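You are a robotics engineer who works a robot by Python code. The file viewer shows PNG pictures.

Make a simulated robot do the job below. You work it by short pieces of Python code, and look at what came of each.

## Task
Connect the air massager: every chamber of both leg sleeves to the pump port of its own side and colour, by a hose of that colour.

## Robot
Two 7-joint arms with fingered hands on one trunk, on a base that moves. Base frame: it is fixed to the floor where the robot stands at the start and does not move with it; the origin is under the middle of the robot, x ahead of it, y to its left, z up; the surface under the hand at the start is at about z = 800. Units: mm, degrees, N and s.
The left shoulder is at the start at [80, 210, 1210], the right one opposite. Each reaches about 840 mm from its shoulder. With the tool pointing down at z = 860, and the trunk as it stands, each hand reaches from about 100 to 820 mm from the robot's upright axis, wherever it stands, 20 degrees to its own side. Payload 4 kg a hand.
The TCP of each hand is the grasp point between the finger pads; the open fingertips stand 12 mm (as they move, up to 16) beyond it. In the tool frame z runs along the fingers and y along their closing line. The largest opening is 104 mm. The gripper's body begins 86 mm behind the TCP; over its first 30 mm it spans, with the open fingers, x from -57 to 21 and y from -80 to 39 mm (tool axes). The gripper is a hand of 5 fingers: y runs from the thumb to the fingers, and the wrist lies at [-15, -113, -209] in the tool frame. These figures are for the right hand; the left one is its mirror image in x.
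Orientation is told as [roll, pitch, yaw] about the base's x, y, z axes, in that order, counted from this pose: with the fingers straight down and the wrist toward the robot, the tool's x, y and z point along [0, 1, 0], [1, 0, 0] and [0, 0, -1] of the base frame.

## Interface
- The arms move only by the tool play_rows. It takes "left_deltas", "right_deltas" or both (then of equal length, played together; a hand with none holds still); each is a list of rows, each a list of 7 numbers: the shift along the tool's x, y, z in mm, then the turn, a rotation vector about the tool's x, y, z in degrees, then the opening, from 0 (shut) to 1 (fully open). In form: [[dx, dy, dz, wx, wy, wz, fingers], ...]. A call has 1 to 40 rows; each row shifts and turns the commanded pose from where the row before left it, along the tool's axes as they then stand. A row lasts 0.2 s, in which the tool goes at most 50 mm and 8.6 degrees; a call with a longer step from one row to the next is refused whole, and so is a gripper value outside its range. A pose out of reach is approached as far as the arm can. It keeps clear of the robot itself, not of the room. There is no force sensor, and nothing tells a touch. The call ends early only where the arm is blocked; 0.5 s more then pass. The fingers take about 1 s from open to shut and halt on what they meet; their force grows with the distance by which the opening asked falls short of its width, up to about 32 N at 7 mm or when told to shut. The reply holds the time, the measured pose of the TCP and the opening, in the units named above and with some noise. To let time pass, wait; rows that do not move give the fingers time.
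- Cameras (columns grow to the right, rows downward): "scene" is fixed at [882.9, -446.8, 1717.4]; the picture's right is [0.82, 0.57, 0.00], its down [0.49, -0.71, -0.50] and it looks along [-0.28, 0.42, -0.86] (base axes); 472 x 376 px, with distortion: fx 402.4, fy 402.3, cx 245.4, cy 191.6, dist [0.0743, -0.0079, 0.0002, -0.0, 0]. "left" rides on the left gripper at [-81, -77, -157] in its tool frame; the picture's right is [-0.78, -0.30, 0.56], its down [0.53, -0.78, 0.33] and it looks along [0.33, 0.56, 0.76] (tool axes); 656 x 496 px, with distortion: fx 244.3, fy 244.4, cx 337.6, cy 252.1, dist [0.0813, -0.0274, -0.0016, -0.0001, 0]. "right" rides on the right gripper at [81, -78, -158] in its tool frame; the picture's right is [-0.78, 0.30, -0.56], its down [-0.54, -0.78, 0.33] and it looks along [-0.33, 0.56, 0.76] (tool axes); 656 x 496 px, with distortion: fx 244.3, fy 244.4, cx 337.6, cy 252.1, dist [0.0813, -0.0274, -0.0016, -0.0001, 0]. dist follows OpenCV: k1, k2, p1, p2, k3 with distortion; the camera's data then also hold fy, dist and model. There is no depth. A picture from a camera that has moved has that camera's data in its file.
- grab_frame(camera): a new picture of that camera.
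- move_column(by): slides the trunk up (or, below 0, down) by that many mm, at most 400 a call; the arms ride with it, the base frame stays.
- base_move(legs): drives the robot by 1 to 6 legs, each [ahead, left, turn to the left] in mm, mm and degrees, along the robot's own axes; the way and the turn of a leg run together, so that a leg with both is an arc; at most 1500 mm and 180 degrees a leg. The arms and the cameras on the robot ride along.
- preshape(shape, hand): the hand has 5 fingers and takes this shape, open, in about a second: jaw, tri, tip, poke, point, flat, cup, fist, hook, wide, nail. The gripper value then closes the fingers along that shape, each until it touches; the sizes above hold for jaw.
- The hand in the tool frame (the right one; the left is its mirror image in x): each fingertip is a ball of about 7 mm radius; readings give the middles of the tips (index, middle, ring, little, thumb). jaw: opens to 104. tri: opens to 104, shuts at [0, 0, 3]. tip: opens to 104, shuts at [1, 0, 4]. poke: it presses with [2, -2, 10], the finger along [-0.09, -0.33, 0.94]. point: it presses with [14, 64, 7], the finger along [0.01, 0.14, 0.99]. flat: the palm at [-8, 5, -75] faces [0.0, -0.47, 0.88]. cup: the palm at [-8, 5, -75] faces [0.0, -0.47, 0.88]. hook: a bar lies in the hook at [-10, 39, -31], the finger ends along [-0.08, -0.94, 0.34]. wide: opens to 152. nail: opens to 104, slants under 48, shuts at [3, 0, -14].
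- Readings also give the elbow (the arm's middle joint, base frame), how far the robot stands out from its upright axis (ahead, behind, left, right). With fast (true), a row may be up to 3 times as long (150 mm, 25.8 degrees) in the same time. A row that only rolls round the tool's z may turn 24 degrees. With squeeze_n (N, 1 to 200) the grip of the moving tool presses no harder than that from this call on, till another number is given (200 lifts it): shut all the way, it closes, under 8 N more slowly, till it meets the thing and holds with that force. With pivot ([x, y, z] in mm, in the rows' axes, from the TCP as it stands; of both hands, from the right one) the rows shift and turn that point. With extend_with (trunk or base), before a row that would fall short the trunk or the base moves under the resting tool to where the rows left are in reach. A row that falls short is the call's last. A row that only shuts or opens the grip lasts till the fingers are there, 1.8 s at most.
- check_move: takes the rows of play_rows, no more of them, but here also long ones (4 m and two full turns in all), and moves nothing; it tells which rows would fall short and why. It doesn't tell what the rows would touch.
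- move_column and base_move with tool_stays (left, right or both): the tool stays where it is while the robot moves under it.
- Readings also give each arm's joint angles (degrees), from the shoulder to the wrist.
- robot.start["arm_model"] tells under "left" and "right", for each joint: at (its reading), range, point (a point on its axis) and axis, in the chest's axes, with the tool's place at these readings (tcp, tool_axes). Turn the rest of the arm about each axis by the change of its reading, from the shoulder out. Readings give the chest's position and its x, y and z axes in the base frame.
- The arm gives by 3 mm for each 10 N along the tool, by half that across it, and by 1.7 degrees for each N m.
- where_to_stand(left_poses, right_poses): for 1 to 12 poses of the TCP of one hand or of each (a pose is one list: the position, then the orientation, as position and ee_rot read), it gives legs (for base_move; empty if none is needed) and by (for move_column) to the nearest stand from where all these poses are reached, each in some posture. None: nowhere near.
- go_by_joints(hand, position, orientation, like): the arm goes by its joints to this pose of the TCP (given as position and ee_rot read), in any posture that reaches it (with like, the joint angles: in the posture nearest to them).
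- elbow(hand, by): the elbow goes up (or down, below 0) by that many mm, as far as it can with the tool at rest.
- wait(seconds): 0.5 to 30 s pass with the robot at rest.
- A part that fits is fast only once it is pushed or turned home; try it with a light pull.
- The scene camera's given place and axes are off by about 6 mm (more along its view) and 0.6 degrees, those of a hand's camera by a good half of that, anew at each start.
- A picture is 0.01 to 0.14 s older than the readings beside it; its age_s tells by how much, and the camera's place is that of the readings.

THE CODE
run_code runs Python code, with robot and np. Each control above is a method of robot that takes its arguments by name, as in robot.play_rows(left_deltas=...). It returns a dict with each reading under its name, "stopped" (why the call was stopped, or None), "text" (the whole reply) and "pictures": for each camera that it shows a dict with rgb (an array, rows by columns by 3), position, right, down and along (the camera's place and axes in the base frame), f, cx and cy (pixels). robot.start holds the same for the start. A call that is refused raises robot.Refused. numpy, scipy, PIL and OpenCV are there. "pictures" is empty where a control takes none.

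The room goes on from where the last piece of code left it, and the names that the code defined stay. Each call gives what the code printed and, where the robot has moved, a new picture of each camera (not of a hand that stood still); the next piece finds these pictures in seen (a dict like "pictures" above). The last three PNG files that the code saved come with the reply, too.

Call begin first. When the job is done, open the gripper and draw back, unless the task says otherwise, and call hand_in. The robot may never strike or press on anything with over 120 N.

Request:
begin()

```text
The code runs in /workdir/runs/start0.
time: 0.0
left_position: [539.2, 234.9, 1074.2]
left_ee_rot: [0.0, 0.2, 0.0]
left_width: 103.5
left_shape: jaw
left_fingertips: [[-6.1, 57.9, 3.1], [10.8, 58.8, 3.8], [27.9, 60.2, 0.1], [43.3, 57.6, -18.9], [-0.1, -59.3, 2.2]]
left_joint angles: [9.5, 52.1, -3.5, 100.6, 7.3, -115.4, -1.0]
left_elbow: [301.4, 248.6, 1006.8]
right_position: [473.2, -140.0, 1152.3]
right_ee_rot: [0.0, 0.1, 0.0]
right_width: 103.7
right_shape: jaw
right_fingertips: [[6.4, 58.3, 3.4], [-11.2, 57.7, 3.3], [-28.4, 58.6, 1.0], [-43.1, 57.2, -18.2], [0.4, -58.7, 2.0]]
right_joint angles: [-46.1, 76.5, 38.6, 108.1, -57.6, -115.4, -33.9]
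right_elbow: [271.4, 2.5, 1121.3]
trunk travel left (down, up): [-585.0, 255.0]
robot x, y, heading: [-1.3, -1.8, -0.3]
stands out: [615.0, 270.0, 299.0, 300.0]
chest position: [3.7, 1.0, 1210.5]
chest axes: [[1.0, 0.0, -0.0028], [0.0, 1.0, -0.0007], [0.0028, 0.0007, 1.0]]
at 0 s; pictures: scene, right, left
```

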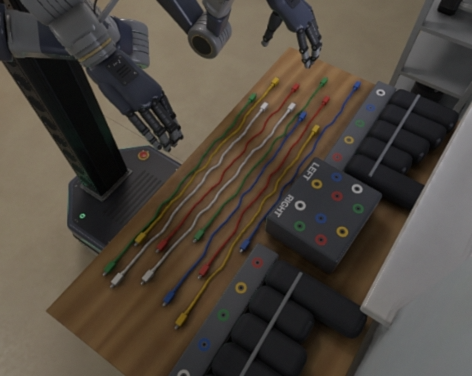

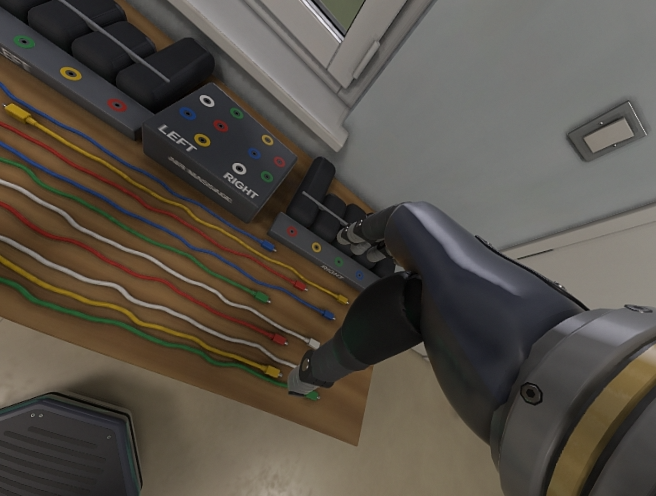

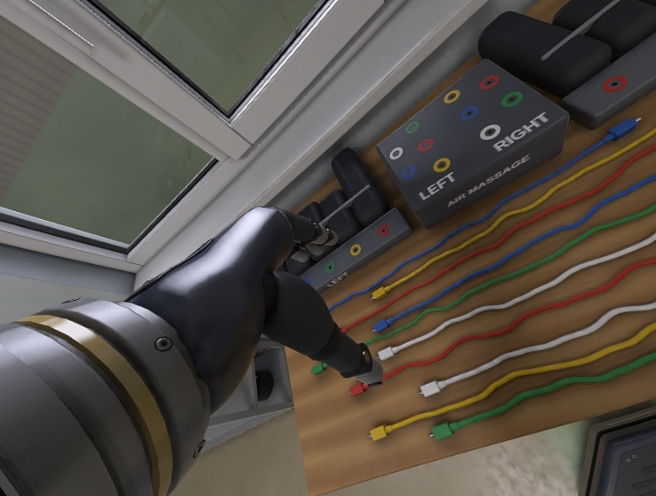

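```python
import cv2, json, os
from PIL import Image
print(robot.start.keys())
for k,v in robot.start.items():
    if k not in ('pictures','text'): print(k, v)
for k,v in robot.start['pictures'].items():
    print(k, {a:(b if a!='rgb' else b.shape) for a,b in v.items()})
def up(pic, name, s=3, box=None):
    im = pic['rgb'] if isinstance(pic,dict) else pic
    if box is not None:
        x0,y0,x1,y1 = box
        im = im[y0:y1,x0:x1]
    im = cv2.resize(np.ascontiguousarray(im),None,fx=s,fy=s,interpolation=cv2.INTER_CUBIC)
    Image.fromarray(im).save(name)
P0=robot.start['pictures']
up(P0['scene'],'a.png',3)
up(P0['right'],'b.png',3,(0,0,420,460))
up(P0['left'],'c.png',3,(250,0,656,496))
print([m for m in dir(robot) if not m.startswith('_')])
```

```text
dict_keys(['stopped', 'text', 'time', 'left_position', 'left_ee_rot', 'left_width', 'left_shape', 'left_fingertips', 'left_joint angles', 'left_elbow', 'right_position', 'right_ee_rot', 'right_width', 'right_shape', 'right_fingertips', 'right_joint angles', 'right_elbow', 'trunk travel left (down, up)', 'robot x, y, heading', 'stands out', 'chest position', 'chest axes', 'pictures', 'arm_model'])
stopped None
time 0.0
left_position [539.2, 234.9, 1074.2]
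left_ee_rot [0.0, 0.2, 0.0]
left_width 103.5
left_shape jaw
left_fingertips [[-6.1, 57.9, 3.1], [10.8, 58.8, 3.8], [27.9, 60.2, 0.1], [43.3, 57.6, -18.9], [-0.1, -59.3, 2.2]]
left_joint angles [9.5, 52.1, -3.5, 100.6, 7.3, -115.4, -1.0]
left_elbow [301.4, 248.6, 1006.8]
right_position [473.2, -140.0, 1152.3]
right_ee_rot [0.0, 0.1, 0.0]
right_width 103.7
right_shape jaw
right_fingertips [[6.4, 58.3, 3.4], [-11.2, 57.7, 3.3], [-28.4, 58.6, 1.0], [-43.1, 57.2, -18.2], [0.4, -58.7, 2.0]]
right_joint angles [-46.1, 76.5, 38.6, 108.1, -57.6, -115.4, -33.9]
right_elbow [271.4, 2.5, 1121.3]
trunk travel left (down, up) [-585.0, 255.0]
robot x, y, heading [-1.3, -1.8, -0.3]
stands out [615.0, 270.0, 299.0, 300.0]
chest position [3.7, 1.0, 1210.5]
chest axes [[1.0, 0.0, -0.0028], [0.0, 1.0, -0.0007], [0.0028, 0.0007, 1.0]]
arm_model {'left': {'at': [9.45, 52.09, -3.51, 100.63, 7.31, -115.45, -1.0], 'range': [[-107.0, 107.0], [-66.0, 124.0], [-147.0, 147.0], [2.0, 147.0], [-164.0, 164.0], [-115.0, 115.0], [-172.0, 172.0]], 'point': [[76.4, 209.1, 70.5], [76.6, 209.1, 0.5], [146.8, 220.8, -54.6], [298.3, 247.3, -199.0], [324.8, 246.1, -104.5], [418.3, 249.2, 76.7], [460.7, 249.2, 21.0]], 'axis': [[-0.0028, -0.0007, 1.0], [0.1642, -0.9864, -0.0003], [-0.78, -0.13, 0.6122], [0.127, -0.9907, -0.0486], [-0.4584, -0.0152, -0.8886], [0.014, -0.9999, 0.0098], [-0.6054, -0.0007, 0.7959]], 'slides': [False, False, False, False, False, False, False], 'tcp': [532.7, 234.3, -132.0], 'tool_axes': [[-0.0002, 1.0, 0.0007], [1.0, 0.0002, 0.0045], [0.0045, 0.0007, -1.0]]}, 'right': {'at': [-46.08, 76.47, 38.63, 108.07, -57.58, -115.44, -33.9], 'range': [[-107.0, 107.0], [-66.0, 124.0], [-147.0, 147.0], [2.0, 147.0], [-164.0, 164.0], [-115.0, 115.0], [-172.0, 172.0]], 'point': [[76.4, -210.9, 70.2],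 [76.6, -210.9, 0.2], [137.4, -147.8, -20.7], [267.6, 5.3, -84.5], [283.6, -54.6, -8.5], [352.2, -157.4, 153.7], [394.6, -157.4, 98.0]], 'axis': [[0.0028, 0.0007, -1.0], [0.7203, -0.6937, 0.0015], [0.6751, 0.7005, -0.2316], [0.4631, -0.6466, -0.6062], [0.3366, -0.5043, 0.7952], [-0.4439, -0.8297, -0.3383], [0.6054, 0.0007, -0.796]], 'slides': [False, False, False, False, False, False, False], 'tcp': [466.6, -142.3, -55.0], 'tool_axes': [[0.0, 1.0, 0.0008], [1.0, 0.0, 0.0044], [0.0044, 0.0008, -1.0]]}}
scene {'position': array([ 882.9, -446.8, 1717.4]), 'right': array([0.825 , 0.5652, 0.    ]), 'down': array([ 0.4884, -0.7129, -0.5033]), 'along': array([-0.2845,  0.4152, -0.8641]), 'f': 402.4, 'cx': 245.4, 'cy': 191.6, 'fy': 402.3, 'dist': array([ 0.0743, -0.0079,  0.0002, -0.    ,  0.    ]), 'model': 'radial', 'age_s': 0.045, 'rgb': (376, 472, 3)}
right {'position': array([ 393.4,  -58.4, 1310.3]), 'right': array([ 0.2972, -0.7753,  0.5572]), 'down': array([-0.777 , -0.5357, -0.3307]), 'along': array([ 0.5548, -0.3347, -0.7617]), 'f': 244.3, 'cx': 337.6, 'cy': 252.1, 'fy': 244.4, 'dist': array([ 0.0813, -0.0274, -0.0016, -0.0001,  0.    ]), 'model': 'radial', 'age_s': 0.024, 'rgb': (496, 656, 3)}
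left {'position': array([ 463.1,  155.9, 1231.1]), 'right': array([-0.2963, -0.7778, -0.5543]), 'down': array([-0.7783,  0.533 , -0.3318]), 'along': array([ 0.5536,  0.333 , -0.7633]), 'f': 244.3, 'cx': 337.6, 'cy': 252.1, 'fy': 244.4, 'dist': array([ 0.0813, -0.0274, -0.0016, -0.0001,  0.    ]), 'model': 'radial', 'age_s': 0.037, 'rgb': (496, 656, 3)}
['Refused', 'start']
at 0 s; pictures: a.png, b.png, c.png
```

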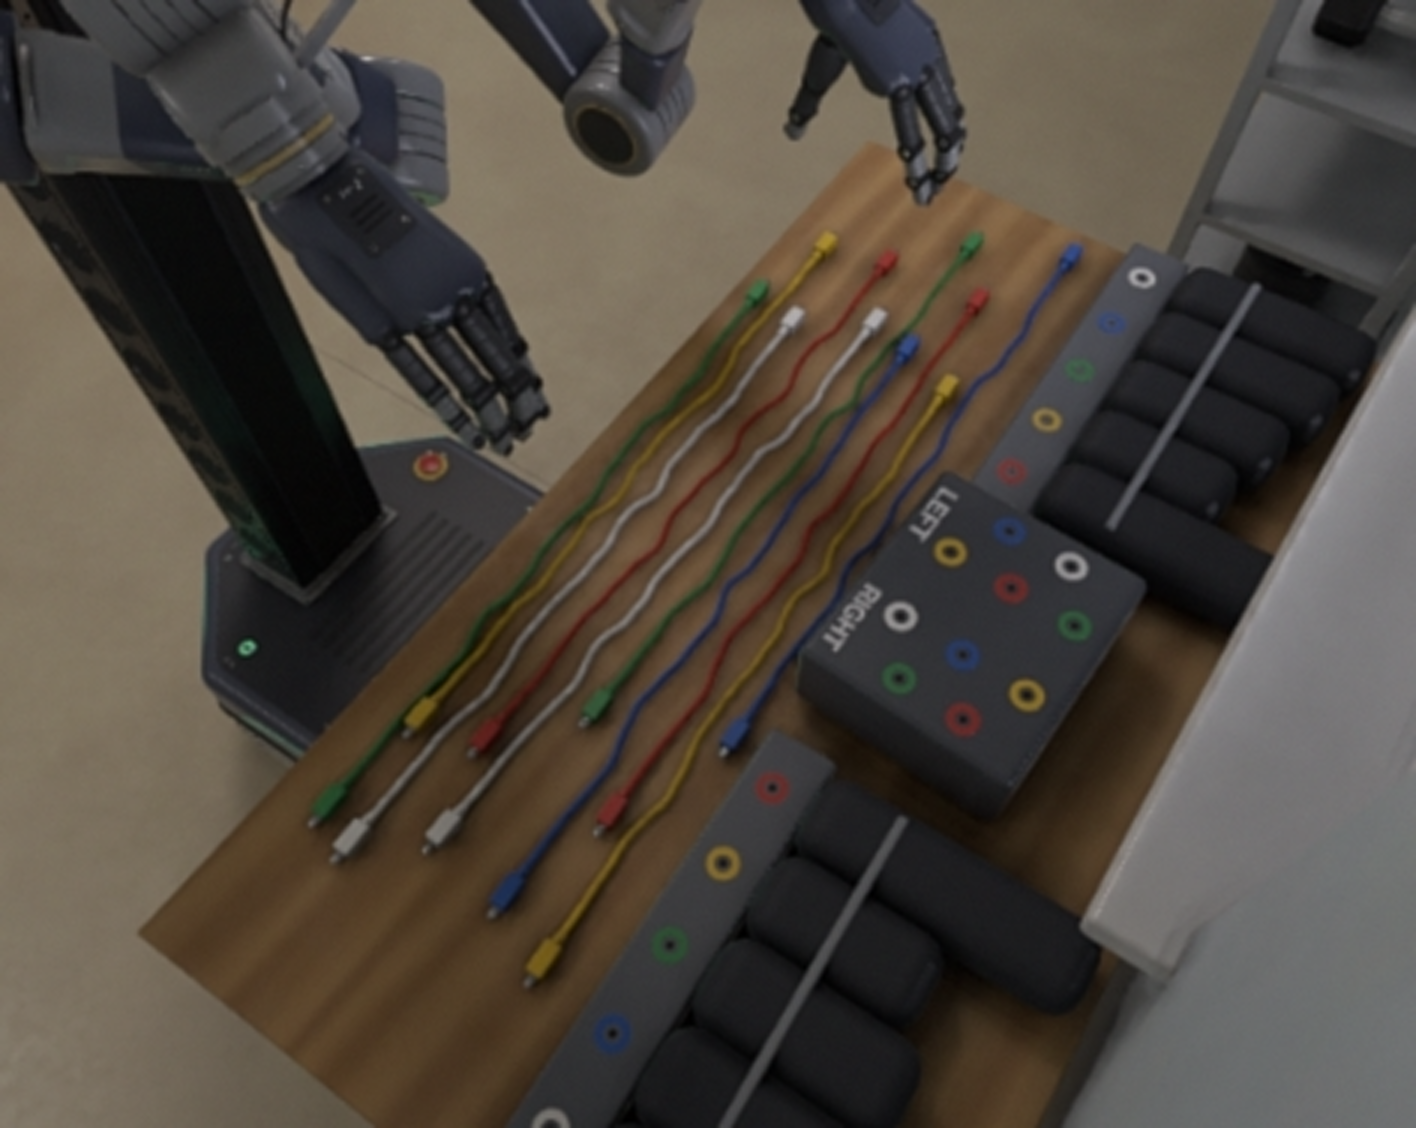

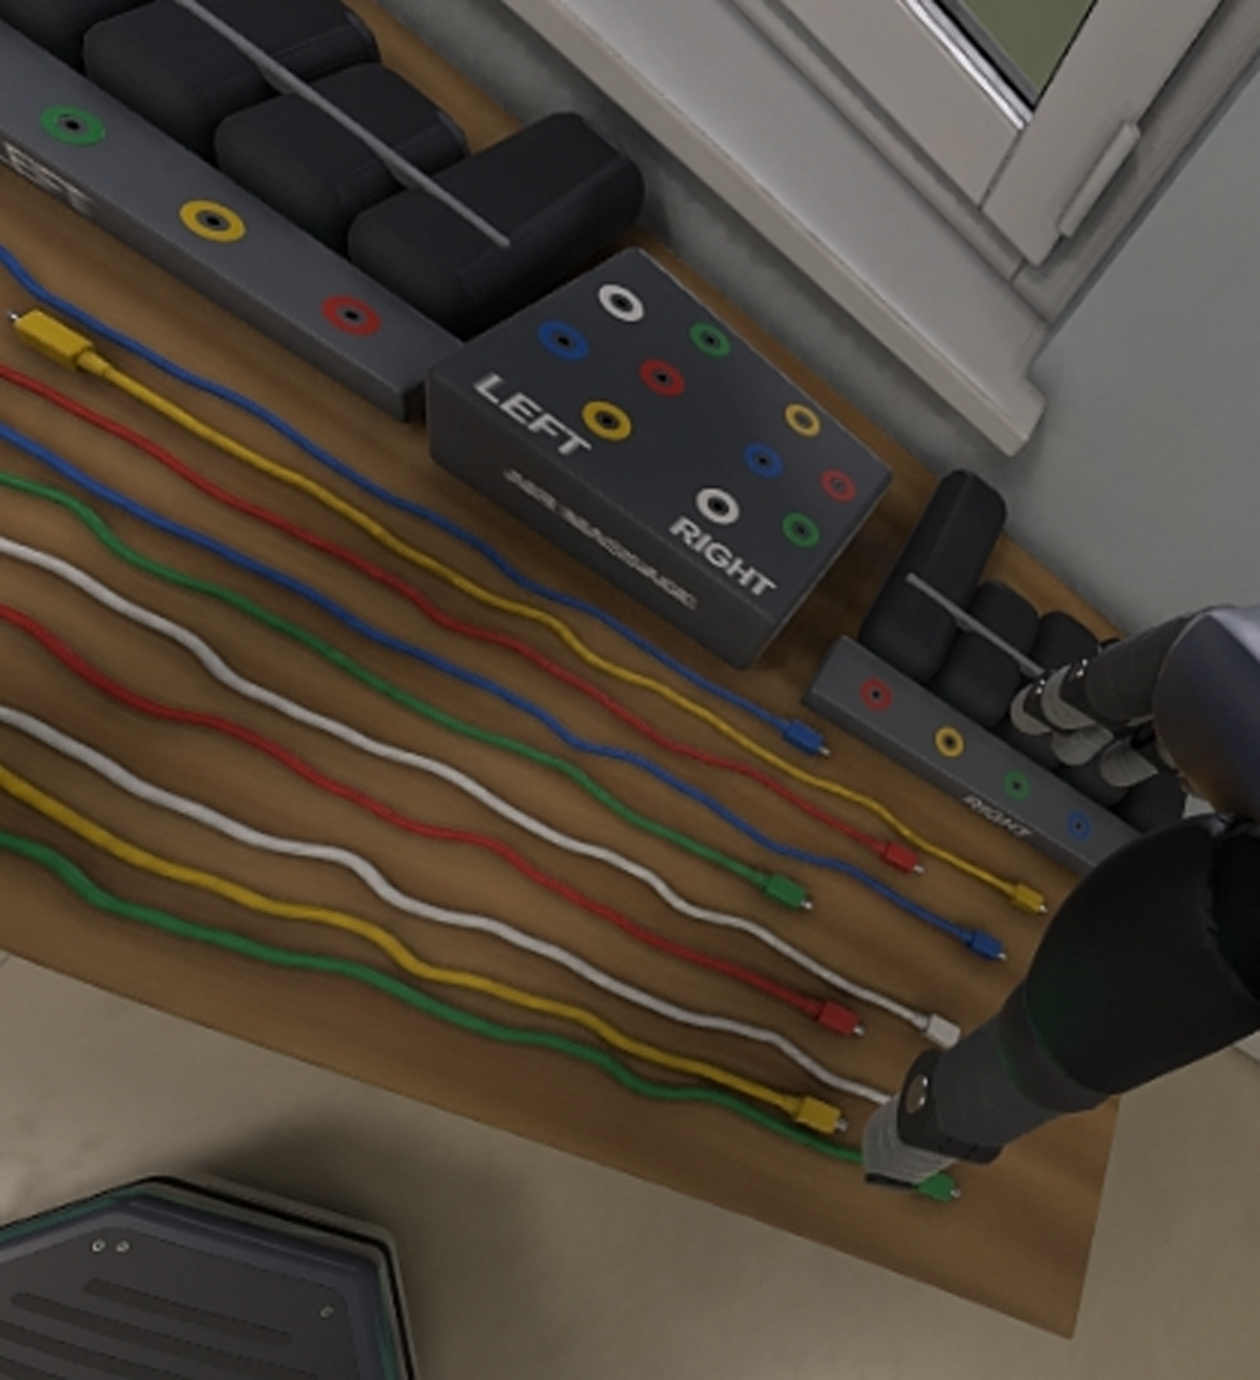

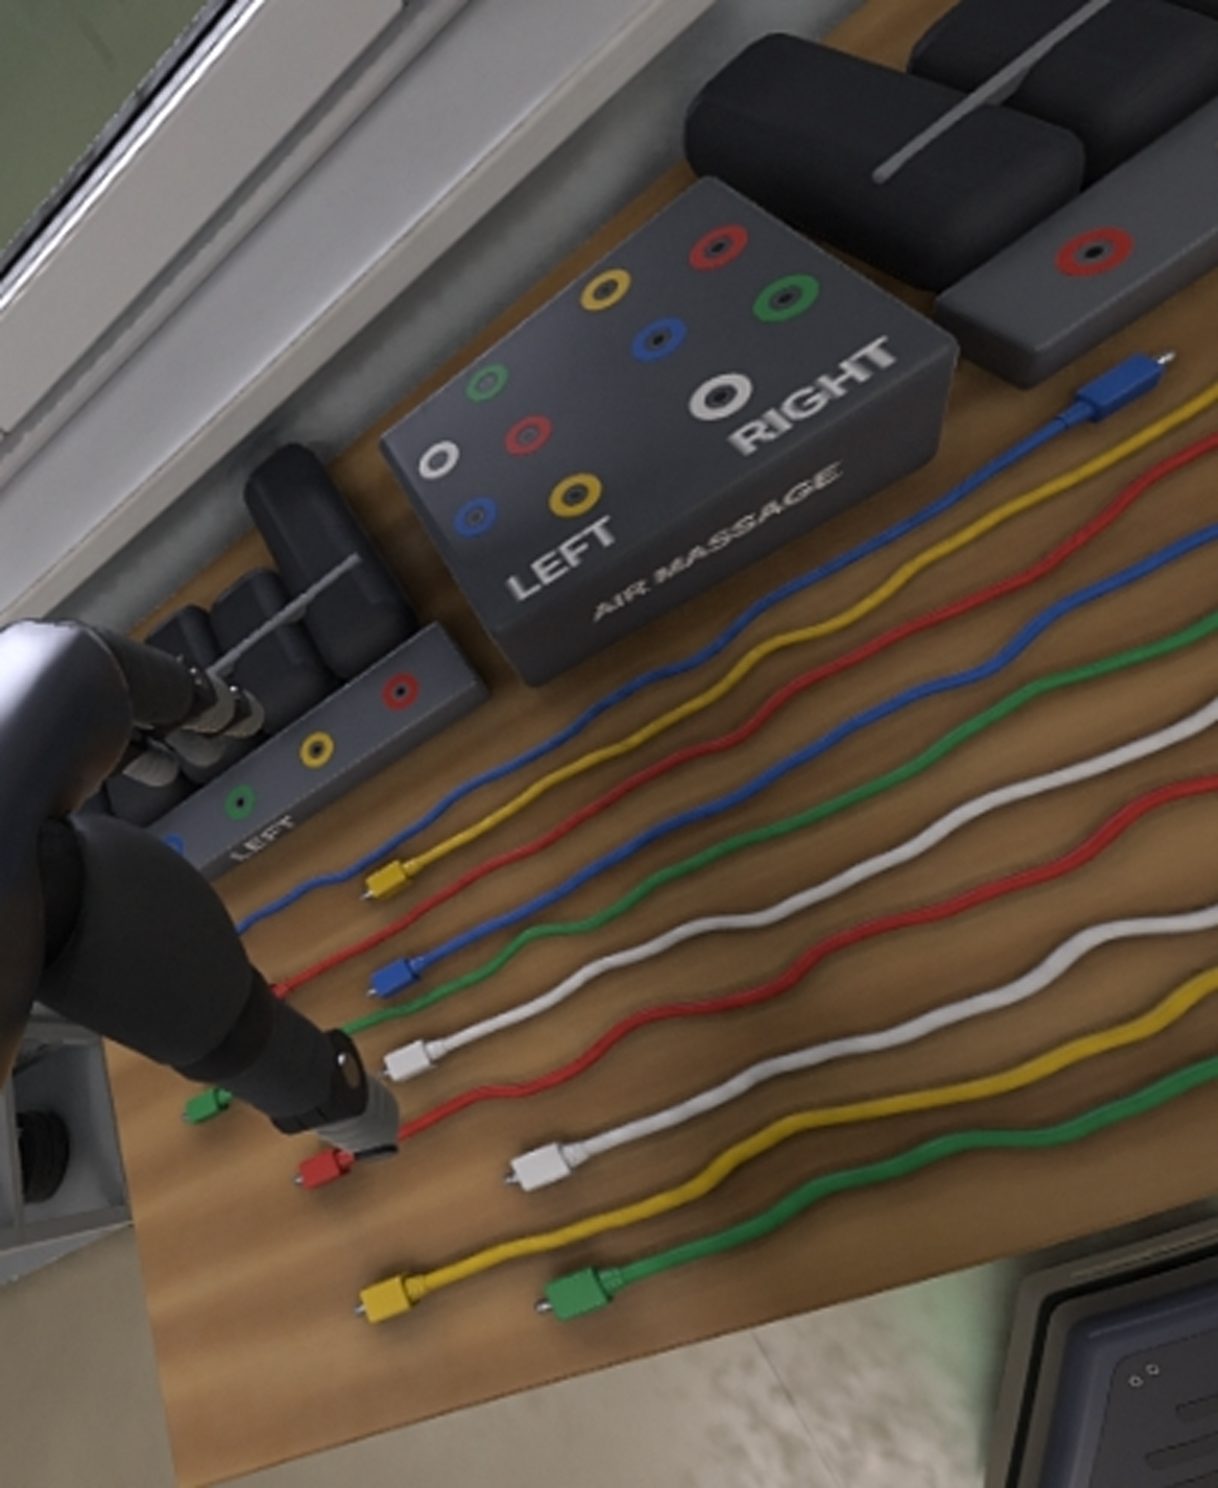

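```python
from scipy.spatial.transform import Rotation as Rot
from scipy.optimize import least_squares
np.set_printoptions(precision=1, suppress=True, linewidth=160)
def Kof(p): return np.array([[p['f'],0,p['cx']],[0,p['fy'],p['cy']],[0,0,1.]])
def Rof(p):
    R=np.stack([p['right'],p['down'],p['along']],1).astype(float)
    u,s,vt=np.linalg.svd(R); return u@vt
def ray(p,uv):
    uv=np.array(uv,float).reshape(-1,1,2)
    n=cv2.undistortPointsIter(uv,Kof(p),np.array(p['dist'],float),None,None,(3,50,1e-9)).reshape(-1,2)
    d=np.c_[n,np.ones(len(n))]@Rof(p).T
    d/=np.linalg.norm(d,axis=1)[:,None]
    return d if len(d)>1 else d[0]
def proj(p,X):
    X=np.array(X,float); sh=X.shape
    c=(X.reshape(-1,3)-p['position'])@Rof(p)
    x=c[:,0]/c[:,2]; y=c[:,1]/c[:,2]; r2=x*x+y*y
    k1,k2,p1,p2,k3=p['dist']
    f=1+k1*r2+k2*r2*r2+k3*r2**3
    xd=x*f+2*p1*x*y+p2*(r2+2*x*x); yd=y*f+p1*(r2+2*y*y)+2*p2*x*y
    uv=np.c_[p['f']*xd+p['cx'],p['fy']*yd+p['cy']]
    uv[(c[:,2]<=0)|(r2>3.6)]=-1e4
    return uv.reshape(sh[:-1]+(2,))
def onz(p,uv,z):
    d=ray(p,uv); 
    if d.ndim==1: return p['position']+d*(z-p['position'][2])/d[2]
    return p['position']+d*((z-p['position'][2])/d[:,2])[:,None]
def tri(obs):
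    A=np.zeros((3,3));b=np.zeros(3)
    for p,uv in obs:
        d=ray(p,uv);M=np.eye(3)-np.outer(d,d);A+=M;b+=M@p['position']
    X=np.linalg.solve(A,b)
    return X,[float(np.round(np.linalg.norm(proj(p,X)-uv),1)) for p,uv in obs]
S,Rr,Ll=P0['scene'],P0['right'],P0['left']
def u3(x,y,x0=0,y0=0,s=3): return np.array([(x+.5)/s-.5+x0,(y+.5)/s-.5+y0])
pts={
'PLw':((1071,566),(620,302),(438,459)),'PLg':((1074,626),(710,339),(487,382)),'PLr':((1011,588),(661,377),(528,435)),'PLb':((1009,531),(562,340),(475,516)),'PLy':((950,552),(606,420),(575,495)),
'PRy':((1026,694),(802,419),(605,289)),'PRr':((963,719),(838,485),(717,247)),'PRb':((963,655),(762,460),(658,340)),'PRg':((899,678),(800,529),(785,298)),'PRw':((900,616),(717,506),(720,397)),
'SLr':((1011,471),(351,315),(400,691)),'SLy':((1046,420),(212,220),(316,749)),'SLg':((1079,370),(72,125),(240,802)),
'SRr':((772,788),(876,693),(1094,252)),'SRy':((723,863),(949,741),None),'SRg':((669,945),(1016,785),None),'SRb':((612,1034),(1078,825),None),
'tipB':((724,752),(826,750),(1171,357)),'tipY':(None,(12,317),(366,894)),'corner':((140,932),(1073,1337),None)}
for k,(a,b,c) in pts.items():
    obs=[]
    if a: obs.append((S,u3(*a)))
    if b: obs.append((Rr,u3(*b)))
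    if c: obs.append((Ll,u3(*c,250)))
    print(k,*tri(obs))
def ortho(p,z,xr,yr,res=1.0):
    # picture up = +x, picture left = +y
    xs=np.arange(xr[1],xr[0],-res); ys=np.arange(yr[1],yr[0],-res)
    X,Y=np.meshgrid(xs,ys,indexing='ij')
    uv=proj(p,np.stack([X,Y,np.full_like(X,z)],-1)).astype(np.float32)
    return cv2.remap(p['rgb'],uv[...,0],uv[...,1],cv2.INTER_CUBIC)
def grid(im,xr,yr,res,step=50):
    im=im.copy()
    for x in range(int(np.ceil(xr[0]/step)*step),int(xr[1]),step):
        r=int(round((xr[1]-x)/res)); cv2.line(im,(0,r),(12,r),(255,255,0),1); cv2.putText(im,str(x),(14,r+4),0,0.4,(255,255,0),1)
        for y in range(int(np.ceil(yr[0]/step)*step),int(yr[1]),step):
            c=int(round((yr[1]-y)/res)); cv2.drawMarker(im,(c,r),(0,255,255),cv2.MARKER_CROSS,5,1)
    for y in range(int(np.ceil(yr[0]/step)*step),int(yr[1]),step):
        c=int(round((yr[1]-y)/res)); cv2.putText(im,str(y),(c-12,12),0,0.4,(255,255,0),1)
    return im
xr=(250,950);yr=(-600,700)
Image.fromarray(grid(ortho(S,808,xr,yr,0.8),xr,yr,0.8)).save('a.png')
```

```text
PLw [825.  126.2 880.9] [4.5, 5.4, 1.9]
PLg [852.2  79.  879.7] [4.7, 4.7, 1.9]
PLr [795.7  81.7 879.6] [4.6, 5.0, 2.2]
PLb [768.7 128.4 881.1] [4.6, 5.9, 2.4]
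PLy [739.4  84.  879.5] [4.6, 5.4, 2.8]
PRy [849.5   5.3 879. ] [4.7, 3.7, 2.5]
PRr [820.9 -39.8 877.7] [4.6, 3.2, 3.1]
PRb [794.1   7.8 877.6] [4.5, 3.9, 2.7]
PRg [764.3 -37.4 877.4] [4.7, 3.6, 3.6]
PRw [737.1  10.  878. ] [4.6, 4.2, 3.6]
SLr [732.  221.8 828.7] [4.4, 7.3, 2.2]
SLy [730.5 290.2 830.1] [4.5, 9.0, 1.8]
SLg [728.2 357.6 832.3] [4.2, 9.2, 1.5]
SRr [ 724.2 -148.7  819.7] [4.8, 2.9, 4.9]
SRy [ 723.6 -220.7  817.1] [3.5, 3.1]
SRg [ 725.6 -292.8  816.2] [3.4, 2.8]
SRb [ 728.2 -364.7  815.5] [3.3, 2.6]
tipB [ 669.8 -139.9  797.8] [3.7, 2.9, 3.9]
tipY [620.4 298.  835.8] [2.8, 2.1]
corner [ 381.6 -503.9  777. ] [2.1, 2.5]
at 0 s; pictures: a.png
```

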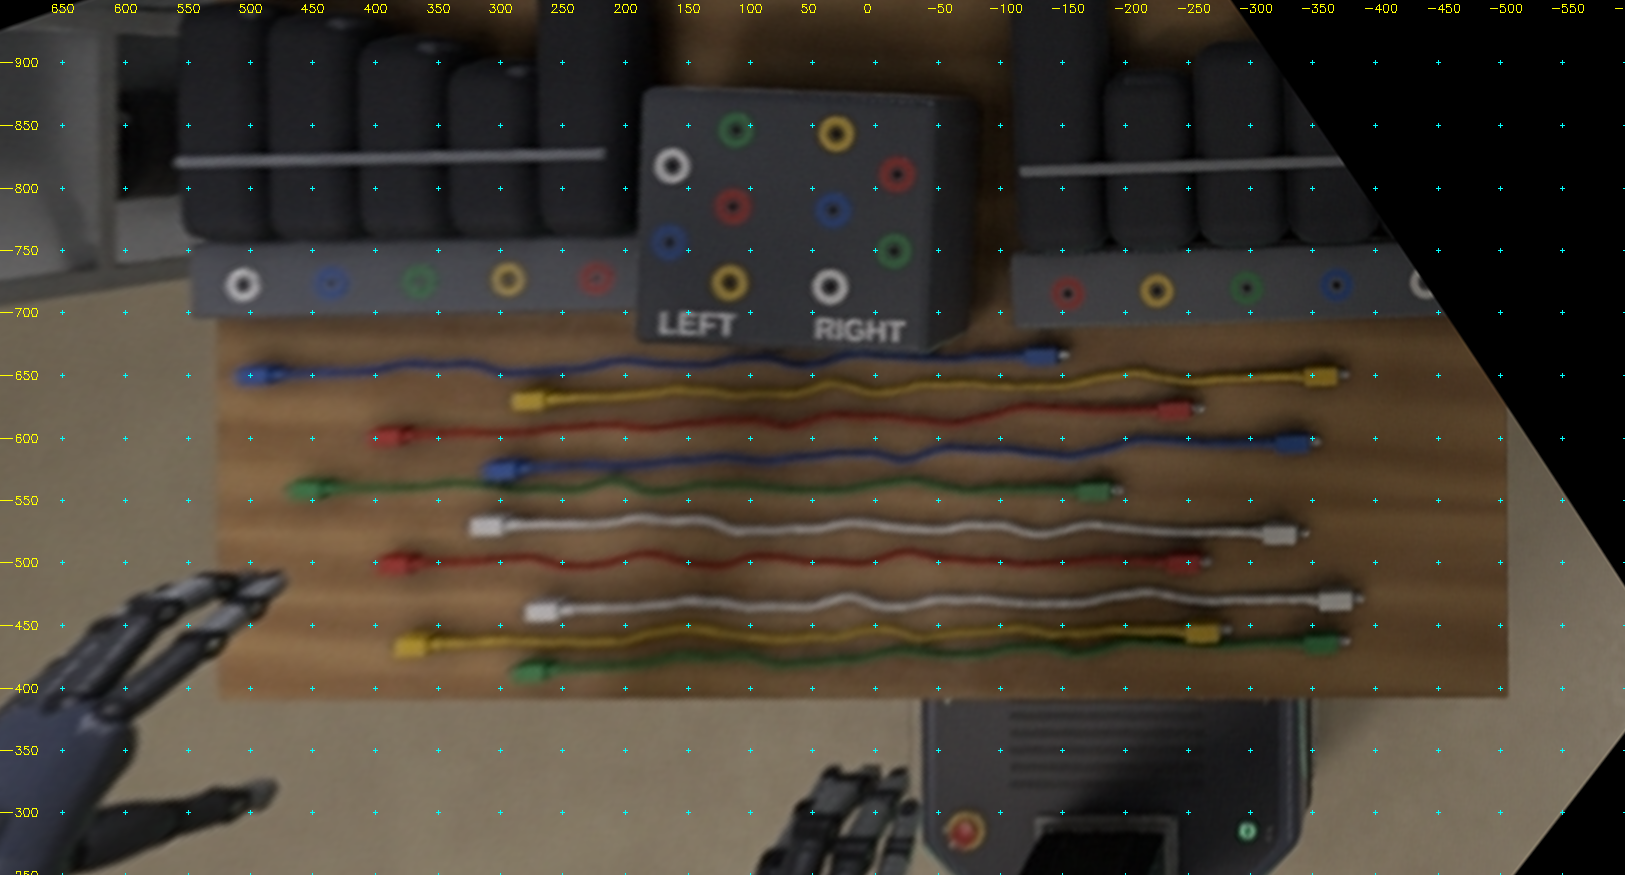

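```python
import time
R0=np.array([[0,1,0],[1,0,0],[0,0,-1.]]).T
def e2R(e): return Rot.from_euler('xyz',e,degrees=True).as_matrix()@R0
def R2e(R): return Rot.from_matrix(R@R0.T).as_euler('xyz',degrees=True)
ST={'last':robot.start}
def upd(r):
    ST['last']=r
    if r.get('stopped'): print('STOPPED:',r['stopped'])
    return r
def pose(h,r=None):
    r=r or ST['last']
    return np.array(r[h+'_position'],float), e2R(r[h+'_ee_rot'])
r=upd(robot.preshape(shape='tip',hand='right')); print(r['text'])
r=upd(robot.preshape(shape='tri',hand='left')); print(r['left_fingertips'])
for g in (0.4,0.15,0.0):
    t0=time.time()
    r=upd(robot.play_rows(left_deltas=[[0,0,0,0,0,0,g]],right_deltas=[[0,0,0,0,0,0,g]]))
    print(g,time.time()-t0,r['time'],r['right_width'],r['right_fingertips'],'\n   ',r['left_width'],r['left_fingertips'], r['pictures'].keys())
r=robot.grab_frame(camera='right'); print(r.keys(), r['text'])
```

```text
time: 0.9
left_position: [539.5, 235.2, 1074.4]
left_ee_rot: [-0.1, 0.2, 0.0]
left_width: 103.5
left_shape: jaw
left_fingertips: [[-6.1, 57.9, 3.1], [10.8, 58.8, 3.8], [27.9, 60.2, 0.1], [43.3, 57.6, -18.9], [-0.1, -59.3, 2.2]]
left_joint angles: [9.5, 52.2, -3.5, 100.5, 7.3, -115.5, -1.0]
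left_elbow: [301.4, 246.2, 1007.9]
right_position: [473.1, -139.9, 1152.3]
right_ee_rot: [-0.1, 0.1, 0.0]
right_width: 103.2
right_shape: tip
right_fingertips: [[1.3, 58.3, 2.8], [-9.3, -2.5, -43.2], [-25.1, -8.2, -50.7], [-36.1, -8.2, -55.6], [0.4, -58.7, 2.0]]
right_joint angles: [-46.1, 76.5, 38.6, 108.0, -57.6, -115.5, -33.9]
right_elbow: [271.4, 2.5, 1121.3]
trunk travel left (down, up): [-585.0, 255.0]
robot x, y, heading: [-1.3, -1.8, -0.3]
stands out: [615.0, 270.0, 299.0, 300.0]
chest position: [3.6, 1.0, 1210.5]
chest axes: [[1.0, 0.0, -0.0027], [0.0, 1.0, -0.0007], [0.0027, 0.0007, 1.0]]
[[-9.2, 58.7, 2.6], [8.8, 59.1, 3.7], [26.0, -8.0, -50.6], [36.2, -7.3, -55.9], [-0.1, -59.3, 2.2]]
0.4 4.283949136734009 4.0 42.6 [[0.0, 28.5, 3.9], [-9.0, -4.4, -48.1], [-25.2, -7.0, -54.8], [-37.0, -9.0, -61.7], [-0.1, -29.0, 3.5]] 
    42.5 [[-9.0, 27.6, 4.1], [9.2, 28.3, 3.6], [25.0, -7.2, -56.3], [36.2, -8.0, -62.4], [0.0, -29.7, 2.6]] dict_keys([])
0.15 3.917503833770752 5.7 14.3 [[-0.5, 15.5, 4.3], [-9.0, -4.4, -48.1], [-25.2, -7.0, -54.8], [-35.7, -8.1, -62.8], [0.0, -15.3, 3.5]] 
    16.0 [[-8.9, 13.9, 3.8], [8.3, 14.7, 4.5], [24.6, -7.7, -55.6], [37.3, -8.2, -62.4], [-0.2, -15.9, 3.0]] dict_keys([])
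0.0 3.114089250564575 6.9 0.2 [[1.4, 4.0, 3.7], [-9.7, -3.5, -50.1], [-25.3, -6.9, -57.6], [-35.7, -7.5, -65.0], [-4.3, -1.2, 1.6]] 
    0.0 [[-9.3, 1.3, 4.4], [9.7, 1.7, 3.3], [24.5, -6.7, -56.6], [36.9, -8.2, -61.8], [-0.1, -4.0, 1.9]] dict_keys([])
dict_keys(['stopped', 'text', 'taken', 'pictures']) taken
at 7 s; pictures: scene, right, left
```

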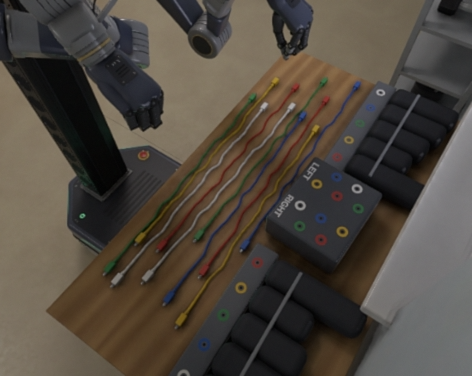

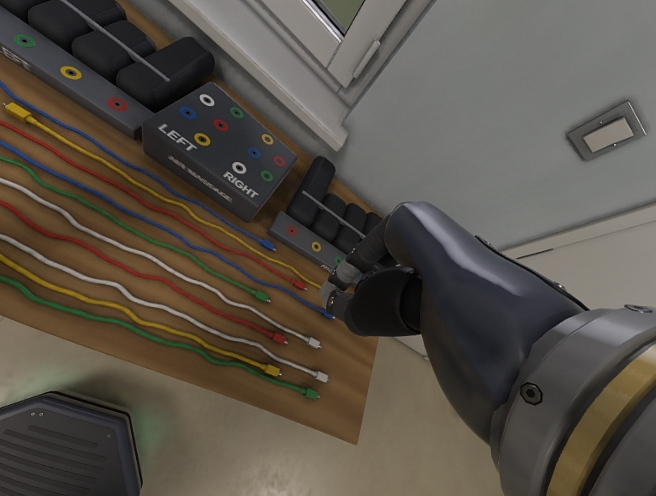

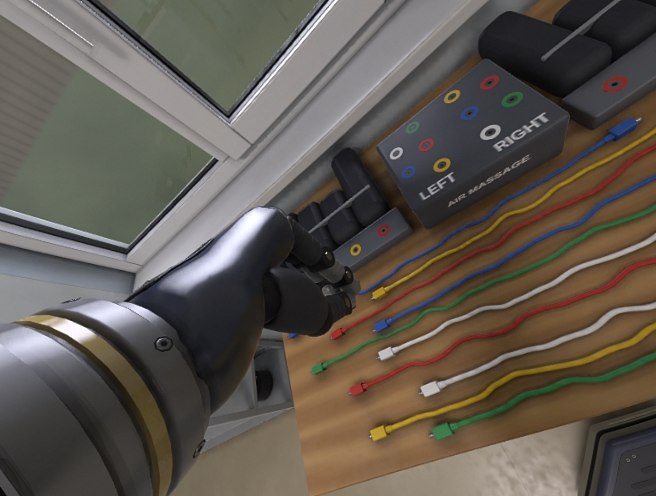

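```python
AM=robot.start['arm_model']
def fk(h,q,full=False):
    m=AM[h]; R=np.eye(3); t=np.zeros(3); ps=[];axs=[]
    for i in range(7):
        a=np.array(m['axis'][i]);a=a/np.linalg.norm(a); p=np.array(m['point'][i])
        ps.append(R@p+t); axs.append(R@a)
        th=np.radians(q[i]-m['at'][i]); K=np.array([[0,-a[2],a[1]],[a[2],0,-a[0]],[-a[1],a[0],0]])
        Ri=np.eye(3)+np.sin(th)*K+(1-np.cos(th))*K@K
        t=t+R@(p-Ri@p); R=R@Ri
    T=np.array(m['tool_axes']).T
    if full: return R@np.array(m['tcp'])+t, R@T, np.array(ps), np.array(axs)
    return R@np.array(m['tcp'])+t, R@T
def ik(h,p,R,chest,q0=None,n=8,seed=0):
    m=AM[h]; lo,hi=np.array(m['range']).T; mid=(lo+hi)/2; half=(hi-lo)/2
    rng=np.random.default_rng(seed); out=[]
    def f(q):
        pp,RR=fk(h,q)
        return np.r_[pp+chest-p, 300*Rot.from_matrix(RR@R.T).as_rotvec(), 1.0*((q-mid)/half)**3]
    for k in range(n):
        s=np.clip(q0,lo+.1,hi-.1) if (q0 is not None and k==0) else mid+half*rng.uniform(-.7,.7,7)
        o=least_squares(f,s,bounds=(lo,hi),max_nfev=60)
        e=np.linalg.norm(o.fun[:6])
        out.append((o.cost,e,o.x))
    out.sort(key=lambda a:a[0]); c,e,q=out[0]
    return q,e,np.min(np.minimum(q-lo,hi-q)),fk(h,q,True)[2][3]+chest
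def Rz(a): return Rot.from_euler('z',a,degrees=True).as_matrix()
SG={'right':1,'left':-1}
def pinT(h,al):  # pin direction in the tool frame
    return np.array([-SG[h]*np.sin(np.radians(al)),0,np.cos(np.radians(al))])
def Rpick(h,al,yaw=0): return e2R([-SG[h]*(90-al),0,yaw])
def Rins(h,al,yaw=0): return e2R([SG[h]*al,0,yaw])
for h in ('right','left'):
    print(h,'pick pin',Rpick(h,45)@pinT(h,45),'ins pin',Rins(h,45)@pinT(h,45))
for chest in (np.array([120,0,1210.]),np.array([150,0,1300.])):
    print('chest',chest)
    for p in ([650,-130,808],[650,-360,808],[430,-360,808],[500,-250,808]):
        q,e,mg,el=ik('right',np.array(p),Rpick('right',45),chest,n=4); print('pick',p,q,round(e,1),round(mg),el)
    for p in ([850,80,900],[739,128,900],[724,-149,845],[724,-437,845]):
        for yaw in (0,-45,-90):
            q,e,mg,el=ik('right',np.array(p),Rins('right',45,yaw),chest,n=4); print('ins',p,yaw,q,round(e,1),round(mg),el)
```

```text
right pick pin [ 0. -1.  0.] ins pin [ 0.  0. -1.]
left pick pin [0. 1. 0.] ins pin [ 0. -0. -1.]
chest [ 120.    0. 1210.]
pick [650, -130, 808] [-30.5  24.3  -3.4  69.  -53.  -81.1  20.7] 0.0 34 [ 288.5 -158.4  928.8]
pick [650, -360, 808] [ -5.9  12.3   9.6  84.2 -41.8 -55.3  -8.7] 0.0 60 [ 241.4 -202.7  913. ]
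pick [430, -360, 808] [ 13.  -33.3  -3.7 118.6 -43.9 -43.1  -5.4] 0.0 28 [  20.4 -171.1  969.8]
pick [500, -250, 808] [ 32.  -19.9 -44.7 107.1 -62.4 -62.4   6. ] 0.0 40 [  91.7 -161.2  932.8]
ins [850, 80, 900] 0 [ -7.9  63.4 -32.1  21.3  65.2 -34.4  13.4] 0.0 19 [ 456.7 -185.6 1061.5]
ins [850, 80, 900] -45 [-42.   57.2  41.3  36.9 -62.5 -36.8  94.6] 0.0 35 [ 369.5  -37.5 1035.7]
ins [850, 80, 900] -90 [-39.2  75.  141.2   2.  161.6 -70.9 159.7] 50.9 0 [ 416.6  -15.5 1148.6]
ins [739, 128, 900] 0 [  4.8  50.  -58.5  61.1  40.3 -36.7  59.6] 0.0 59 [ 417.9 -246.2 1009.8]
ins [739, 128, 900] -45 [-58.7  42.5  33.7  61.  -55.3 -51.6 100. ] 0.0 48 [286.5 -42.3 978. ]
ins [739, 128, 900] -90 [-50.5  73.   59.6   2.   65.6  83.8 -15. ] 14.9 0 [ 364.3   19.2 1113.6]
ins [724, -149, 845] 0 [ -1.5  30.4  24.2  65.7  39.4 -70.9 -12.2] 0.0 44 [ 333.  -199.   942.5]
ins [724, -149, 845] -45 [-25.1  13.   24.1  87.3  -8.3 -43.8  62.5] 0.0 60 [ 238.9 -182.2  913.9]
ins [724, -149, 845] -90 [-13.9  26.4 -17.7  70.2 133.6  82.9 -42.9] 0.0 30 [ 311.5 -188.7  933.3]
ins [724, -437, 845] 0 [ 42.2  67.2  44.7   2.   14.  -74.7 -47.3] 8.0 0 [ 407.3 -382.2 1081.4]
ins [724, -437, 845] -45 [ 12.4  33.7  43.3  66.3  24.6 -59.   -3.5] 0.0 56 [ 350.9 -230.5  952.9]
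ins [724, -437, 845] -90 [ 12.9  21.4   5.8  76.  146.9  49.6 -83. ] 0.0 17 [ 286.3 -228.9  923.8]
chest [ 150.    0. 1300.]
pick [650, -130, 808] [-31.3  19.5  -5.9  58.1 -55.3 -74.6  35.6] 0.0 40 [ 297.9 -170.1 1011. ]
pick [650, -360, 808] [-17.1   6.2  22.   73.9 -51.9 -42.9   6.1] 0.0 72 [ 238.7 -199.3 1000. ]
pick [430, -360, 808] [ 23.8 -36.5  -5.3 102.2 -62.4 -24.1  12.3] 0.0 30 [  48.7 -133.9 1070.3]
pick [500, -250, 808] [ 17.2 -22.2 -30.4  93.3 -70.1 -54.6  26.2] 0.0 44 [ 100.7 -181.9 1028.7]
ins [850, 80, 900] 0 [-10.8  56.1 -25.2  15.8  72.9 -27.1  -3.5] 0.0 14 [ 463.4 -174.3 1118.6]
ins [850, 80, 900] -45 [-41.8  49.5  38.2  31.  -72.3 -29.9 112.5] 0.0 29 [ 381.5  -56.2 1094.1]
ins [850, 80, 900] -90 [-40.8  67.  140.5   2.  161.  -67.3 167.4] 57.7 0 [ 432.3  -17.  1197.9]
ins [739, 128, 900] 0 [  3.4  39.9 -58.   56.1  35.8 -26.2  56.2] 0.0 54 [ 410.2 -238.7 1063.8]
ins [739, 128, 900] -45 [-58.4  34.   28.2  54.3 -59.9 -45.8 116.9] 0.0 49 [ 299.6  -75.2 1042. ]
ins [739, 128, 900] -90 [-52.6  64.6  58.2   2.   67.2  79.4  -7. ] 25.9 0 [ 375.2   11.3 1162.4]
ins [724, -149, 845] 0 [ -2.8  24.2  28.4  57.2  45.2 -62.8 -25.6] 0.0 52 [ 333.9 -195.9 1019.7]
ins [724, -149, 845] -45 [-29.1   5.4  26.   77.8 -11.8 -27.7  70.3] 0.0 69 [ 232.  -198.   999.9]
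ins [724, -149, 845] -90 [-16.6  20.1 -16.4  61.  128.9  74.8 -29.9] 0.0 35 [ 310.4 -191.7 1012.1]
ins [724, -437, 845] 0 [ 43.9  59.   63.4   2.   -2.8 -70.1 -56.3] 24.0 0 [ 421.5 -373.  1138.6]
ins [724, -437, 845] -45 [ 14.7  28.1  46.   56.1  35.1 -50.6 -18.3] 0.0 54 [ 356.  -229.5 1029.5]
ins [724, -437, 845] -90 [ 15.3  14.7   4.2  67.  138.8  36.5 -70.6] 0.0 25 [ 282.7 -224.2 1005.1]
at 7 s; pictures: none, as the robot has not moved
```

```python
CMD={h:pose(h) for h in ('left','right')}
GR={'left':0.0,'right':0.0}
def resync(h): CMD[h]=pose(h)
def seg_rows(p0,Ra,p1,Rb,g,n,piv=None):
    rv=Rot.from_matrix(Ra.T@Rb).as_rotvec(); rows=[]; pp,RR=p0,Ra
    piv=np.zeros(3) if piv is None else np.array(piv,float)
    a=p0+Ra@piv; b=p1+Rb@piv
    for i in range(1,n+1):
        s=i/n; Rn=Ra@Rot.from_rotvec(rv*s).as_matrix(); pn=a+(b-a)*s-Rn@piv
        rows.append([*map(float,RR.T@(pn-pp)),*map(float,np.degrees(rv/n)),float(g)]); pp,RR=pn,Rn
    return rows
def nsteps(p0,Ra,p1,Rb,v,w):
    return max(1,int(np.ceil(np.linalg.norm(p1-p0)/v-1e-6)),int(np.ceil(np.degrees(Rot.from_matrix(Ra.T@Rb).magnitude())/w-1e-6)))
def path_rows(h,wps,v=30,w=6):
    p,R=CMD[h]; rows=[]
    for wp in wps:
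        p1=p if wp[0] is None else np.array(wp[0],float); R1=R if (len(wp)<2 or wp[1] is None) else wp[1]
        rows+=seg_rows(p,R,p1,R1,GR[h],nsteps(p,R,p1,R1,v,w)); p,R=p1,R1
    return rows,(p,R)
def err(h):
    p,R=pose(h); return p-CMD[h][0], np.degrees(Rot.from_matrix(R@CMD[h][1].T).as_rotvec())
def play(rows,ends,**kw):
    n=max(len(x) for x in rows.values())
    for h in rows: rows[h]=rows[h]+[[0,0,0,0,0,0,GR[h]]]*(n-len(rows[h]))
    for i in range(0,n,40):
        r=upd(robot.play_rows(**{h+'_deltas':rows[h][i:i+40] for h in rows},**kw))
        if r.get('stopped'):
            print(r['text'][:400])
            for h in rows: resync(h)
            return False
    ok=True
    for h in rows:
        CMD[h]=ends[h]; e,er=err(h)
        if np.linalg.norm(e)>8 or np.linalg.norm(er)>4:
            print('!! far from the aim',h,e,er, r['text'][:300]); ok=False
    return ok
def go(h,*wps,v=30,w=6,**kw):
    rows,end=path_rows(h,wps,v,w)
    return play({h:rows},{h:end},**kw)
def go2(L,R,v=30,w=6,**kw):
    a,ea=path_rows('left',L,v,w); b,eb=path_rows('right',R,v,w)
    return play({'left':a,'right':b},{'left':ea,'right':eb},**kw)
def grip(h,g,**kw):
    GR[h]=g
    return upd(robot.play_rows(**{h+'_deltas':[[0,0,0,0,0,0,g]]},**kw))
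def grab(c):
    p=robot.grab_frame(camera=c)['pictures'][c]; p['st']={k:v for k,v in ST['last'].items() if k not in('pictures','text','arm_model')}; p['cam']=c
    return p
def status(h):
    r=ST['last']; print(h,np.array(r[h+'_position']),np.array(r[h+'_ee_rot']),'w',r[h+'_width'],'q',np.array(r[h+'_joint angles']),'el',np.array(r[h+'_elbow']),'err',*err(h))
GR['left']=GR['right']=0.4
r=upd(robot.preshape(shape='tip',hand='left'))
go2([([520,260,1120],e2R([0,0,0]))],[([400,-330,1100],e2R([0,-10,0])),([340,-380,1000],e2R([0,-20,20]))])
status('left');status('right')
```

```text
left [ 516.8  260.8 1119.4] [ 0.2 -0.2  0. ] w 40.7 q [  34.8   64.6  -28.5  101.9   37.  -115.8   17.8] el [ 292.8  369.2 1061.7] err [-3.2  0.8 -0.6] [ 0.2 -0.2  0. ]
right [ 339.3 -379.4  999.3] [  0.3 -20.   19.7] w 41.0 q [  16.1  107.6  115.1  119.5  -67.8 -111.2 -152.5] el [ 357.5 -271.8 1307.1] err [-0.7  0.6 -0.7] [ 0.3  0.1 -0.2]
at 12 s; pictures: scene, right, left
```

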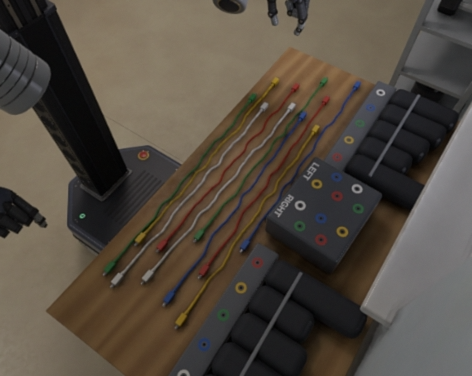

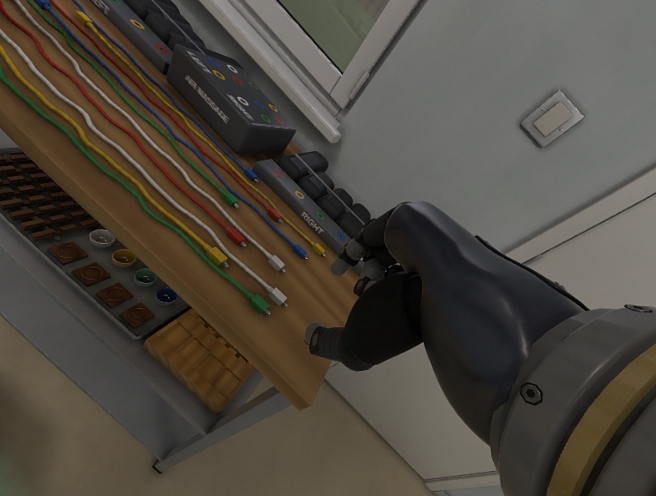

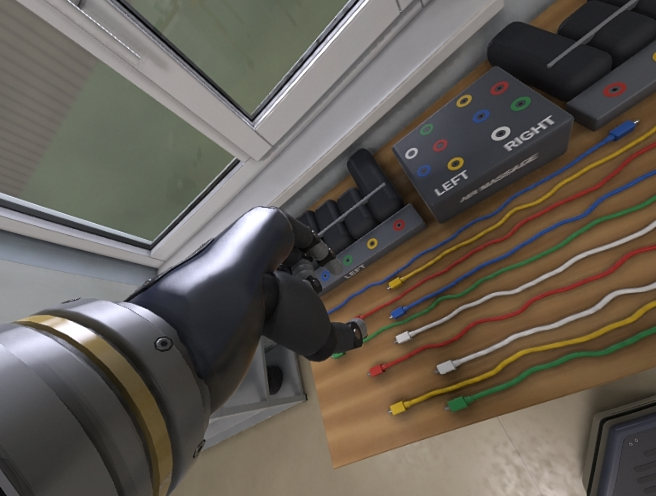

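```python
p=seen['right']; up(p,'a.png',3,(0,120,360,496))
print(p['position'])
print('foot',onz(p,(157,470),0))
for z in (100,150,200,250,300): print(z,onz(p,(0,316),z),onz(p,(135,438),z),onz(p,(0,240),z),onz(p,(200,420),z))
print('base corners',onz(S,u3(430,440),150),onz(S,u3(545,495),150),onz(Rr,u3(160,1180),150),onz(Rr,u3(385,1245),150),onz(Rr,u3(400,1250),50))
print('table corner',onz(p,(307,406),800),onz(Rr,u3(1073,1337),800))
```

```text
[ 190.9 -347.2 1119. ]
foot [ 395.7 -466.3    0. ]
100 [393.5 130.3 100. ] [ 393.9 -351.9  100. ] [512.3 353.7 100. ] [ 515.  -457.7  100. ]
150 [383.5 106.8 150. ] [ 383.9 -351.6  150. ] [496.5 319.3 150. ] [ 499.1 -452.3  150. ]
200 [373.6  83.4 200. ] [ 374.  -351.4  200. ] [480.7 284.9 200. ] [ 483.2 -446.9  200. ]
250 [363.7  60.  250. ] [ 364.  -351.2  250. ] [465.  250.5 250. ] [ 467.3 -441.4  250. ]
300 [353.7  36.6 300. ] [ 354.  -350.9  300. ] [449.2 216.2 300. ] [ 451.4 -436.   300. ]
base corners [-180.2  236.1  150. ] [ 37.1 257.2 150. ] [246.4 109.7 150. ] [247.6 -93.  150. ] [ 234.5 -112.5   50. ]
table corner [ 376.8 -479.1  800. ] [ 385.2 -481.2  800. ]
at 12 s; pictures: a.png
```

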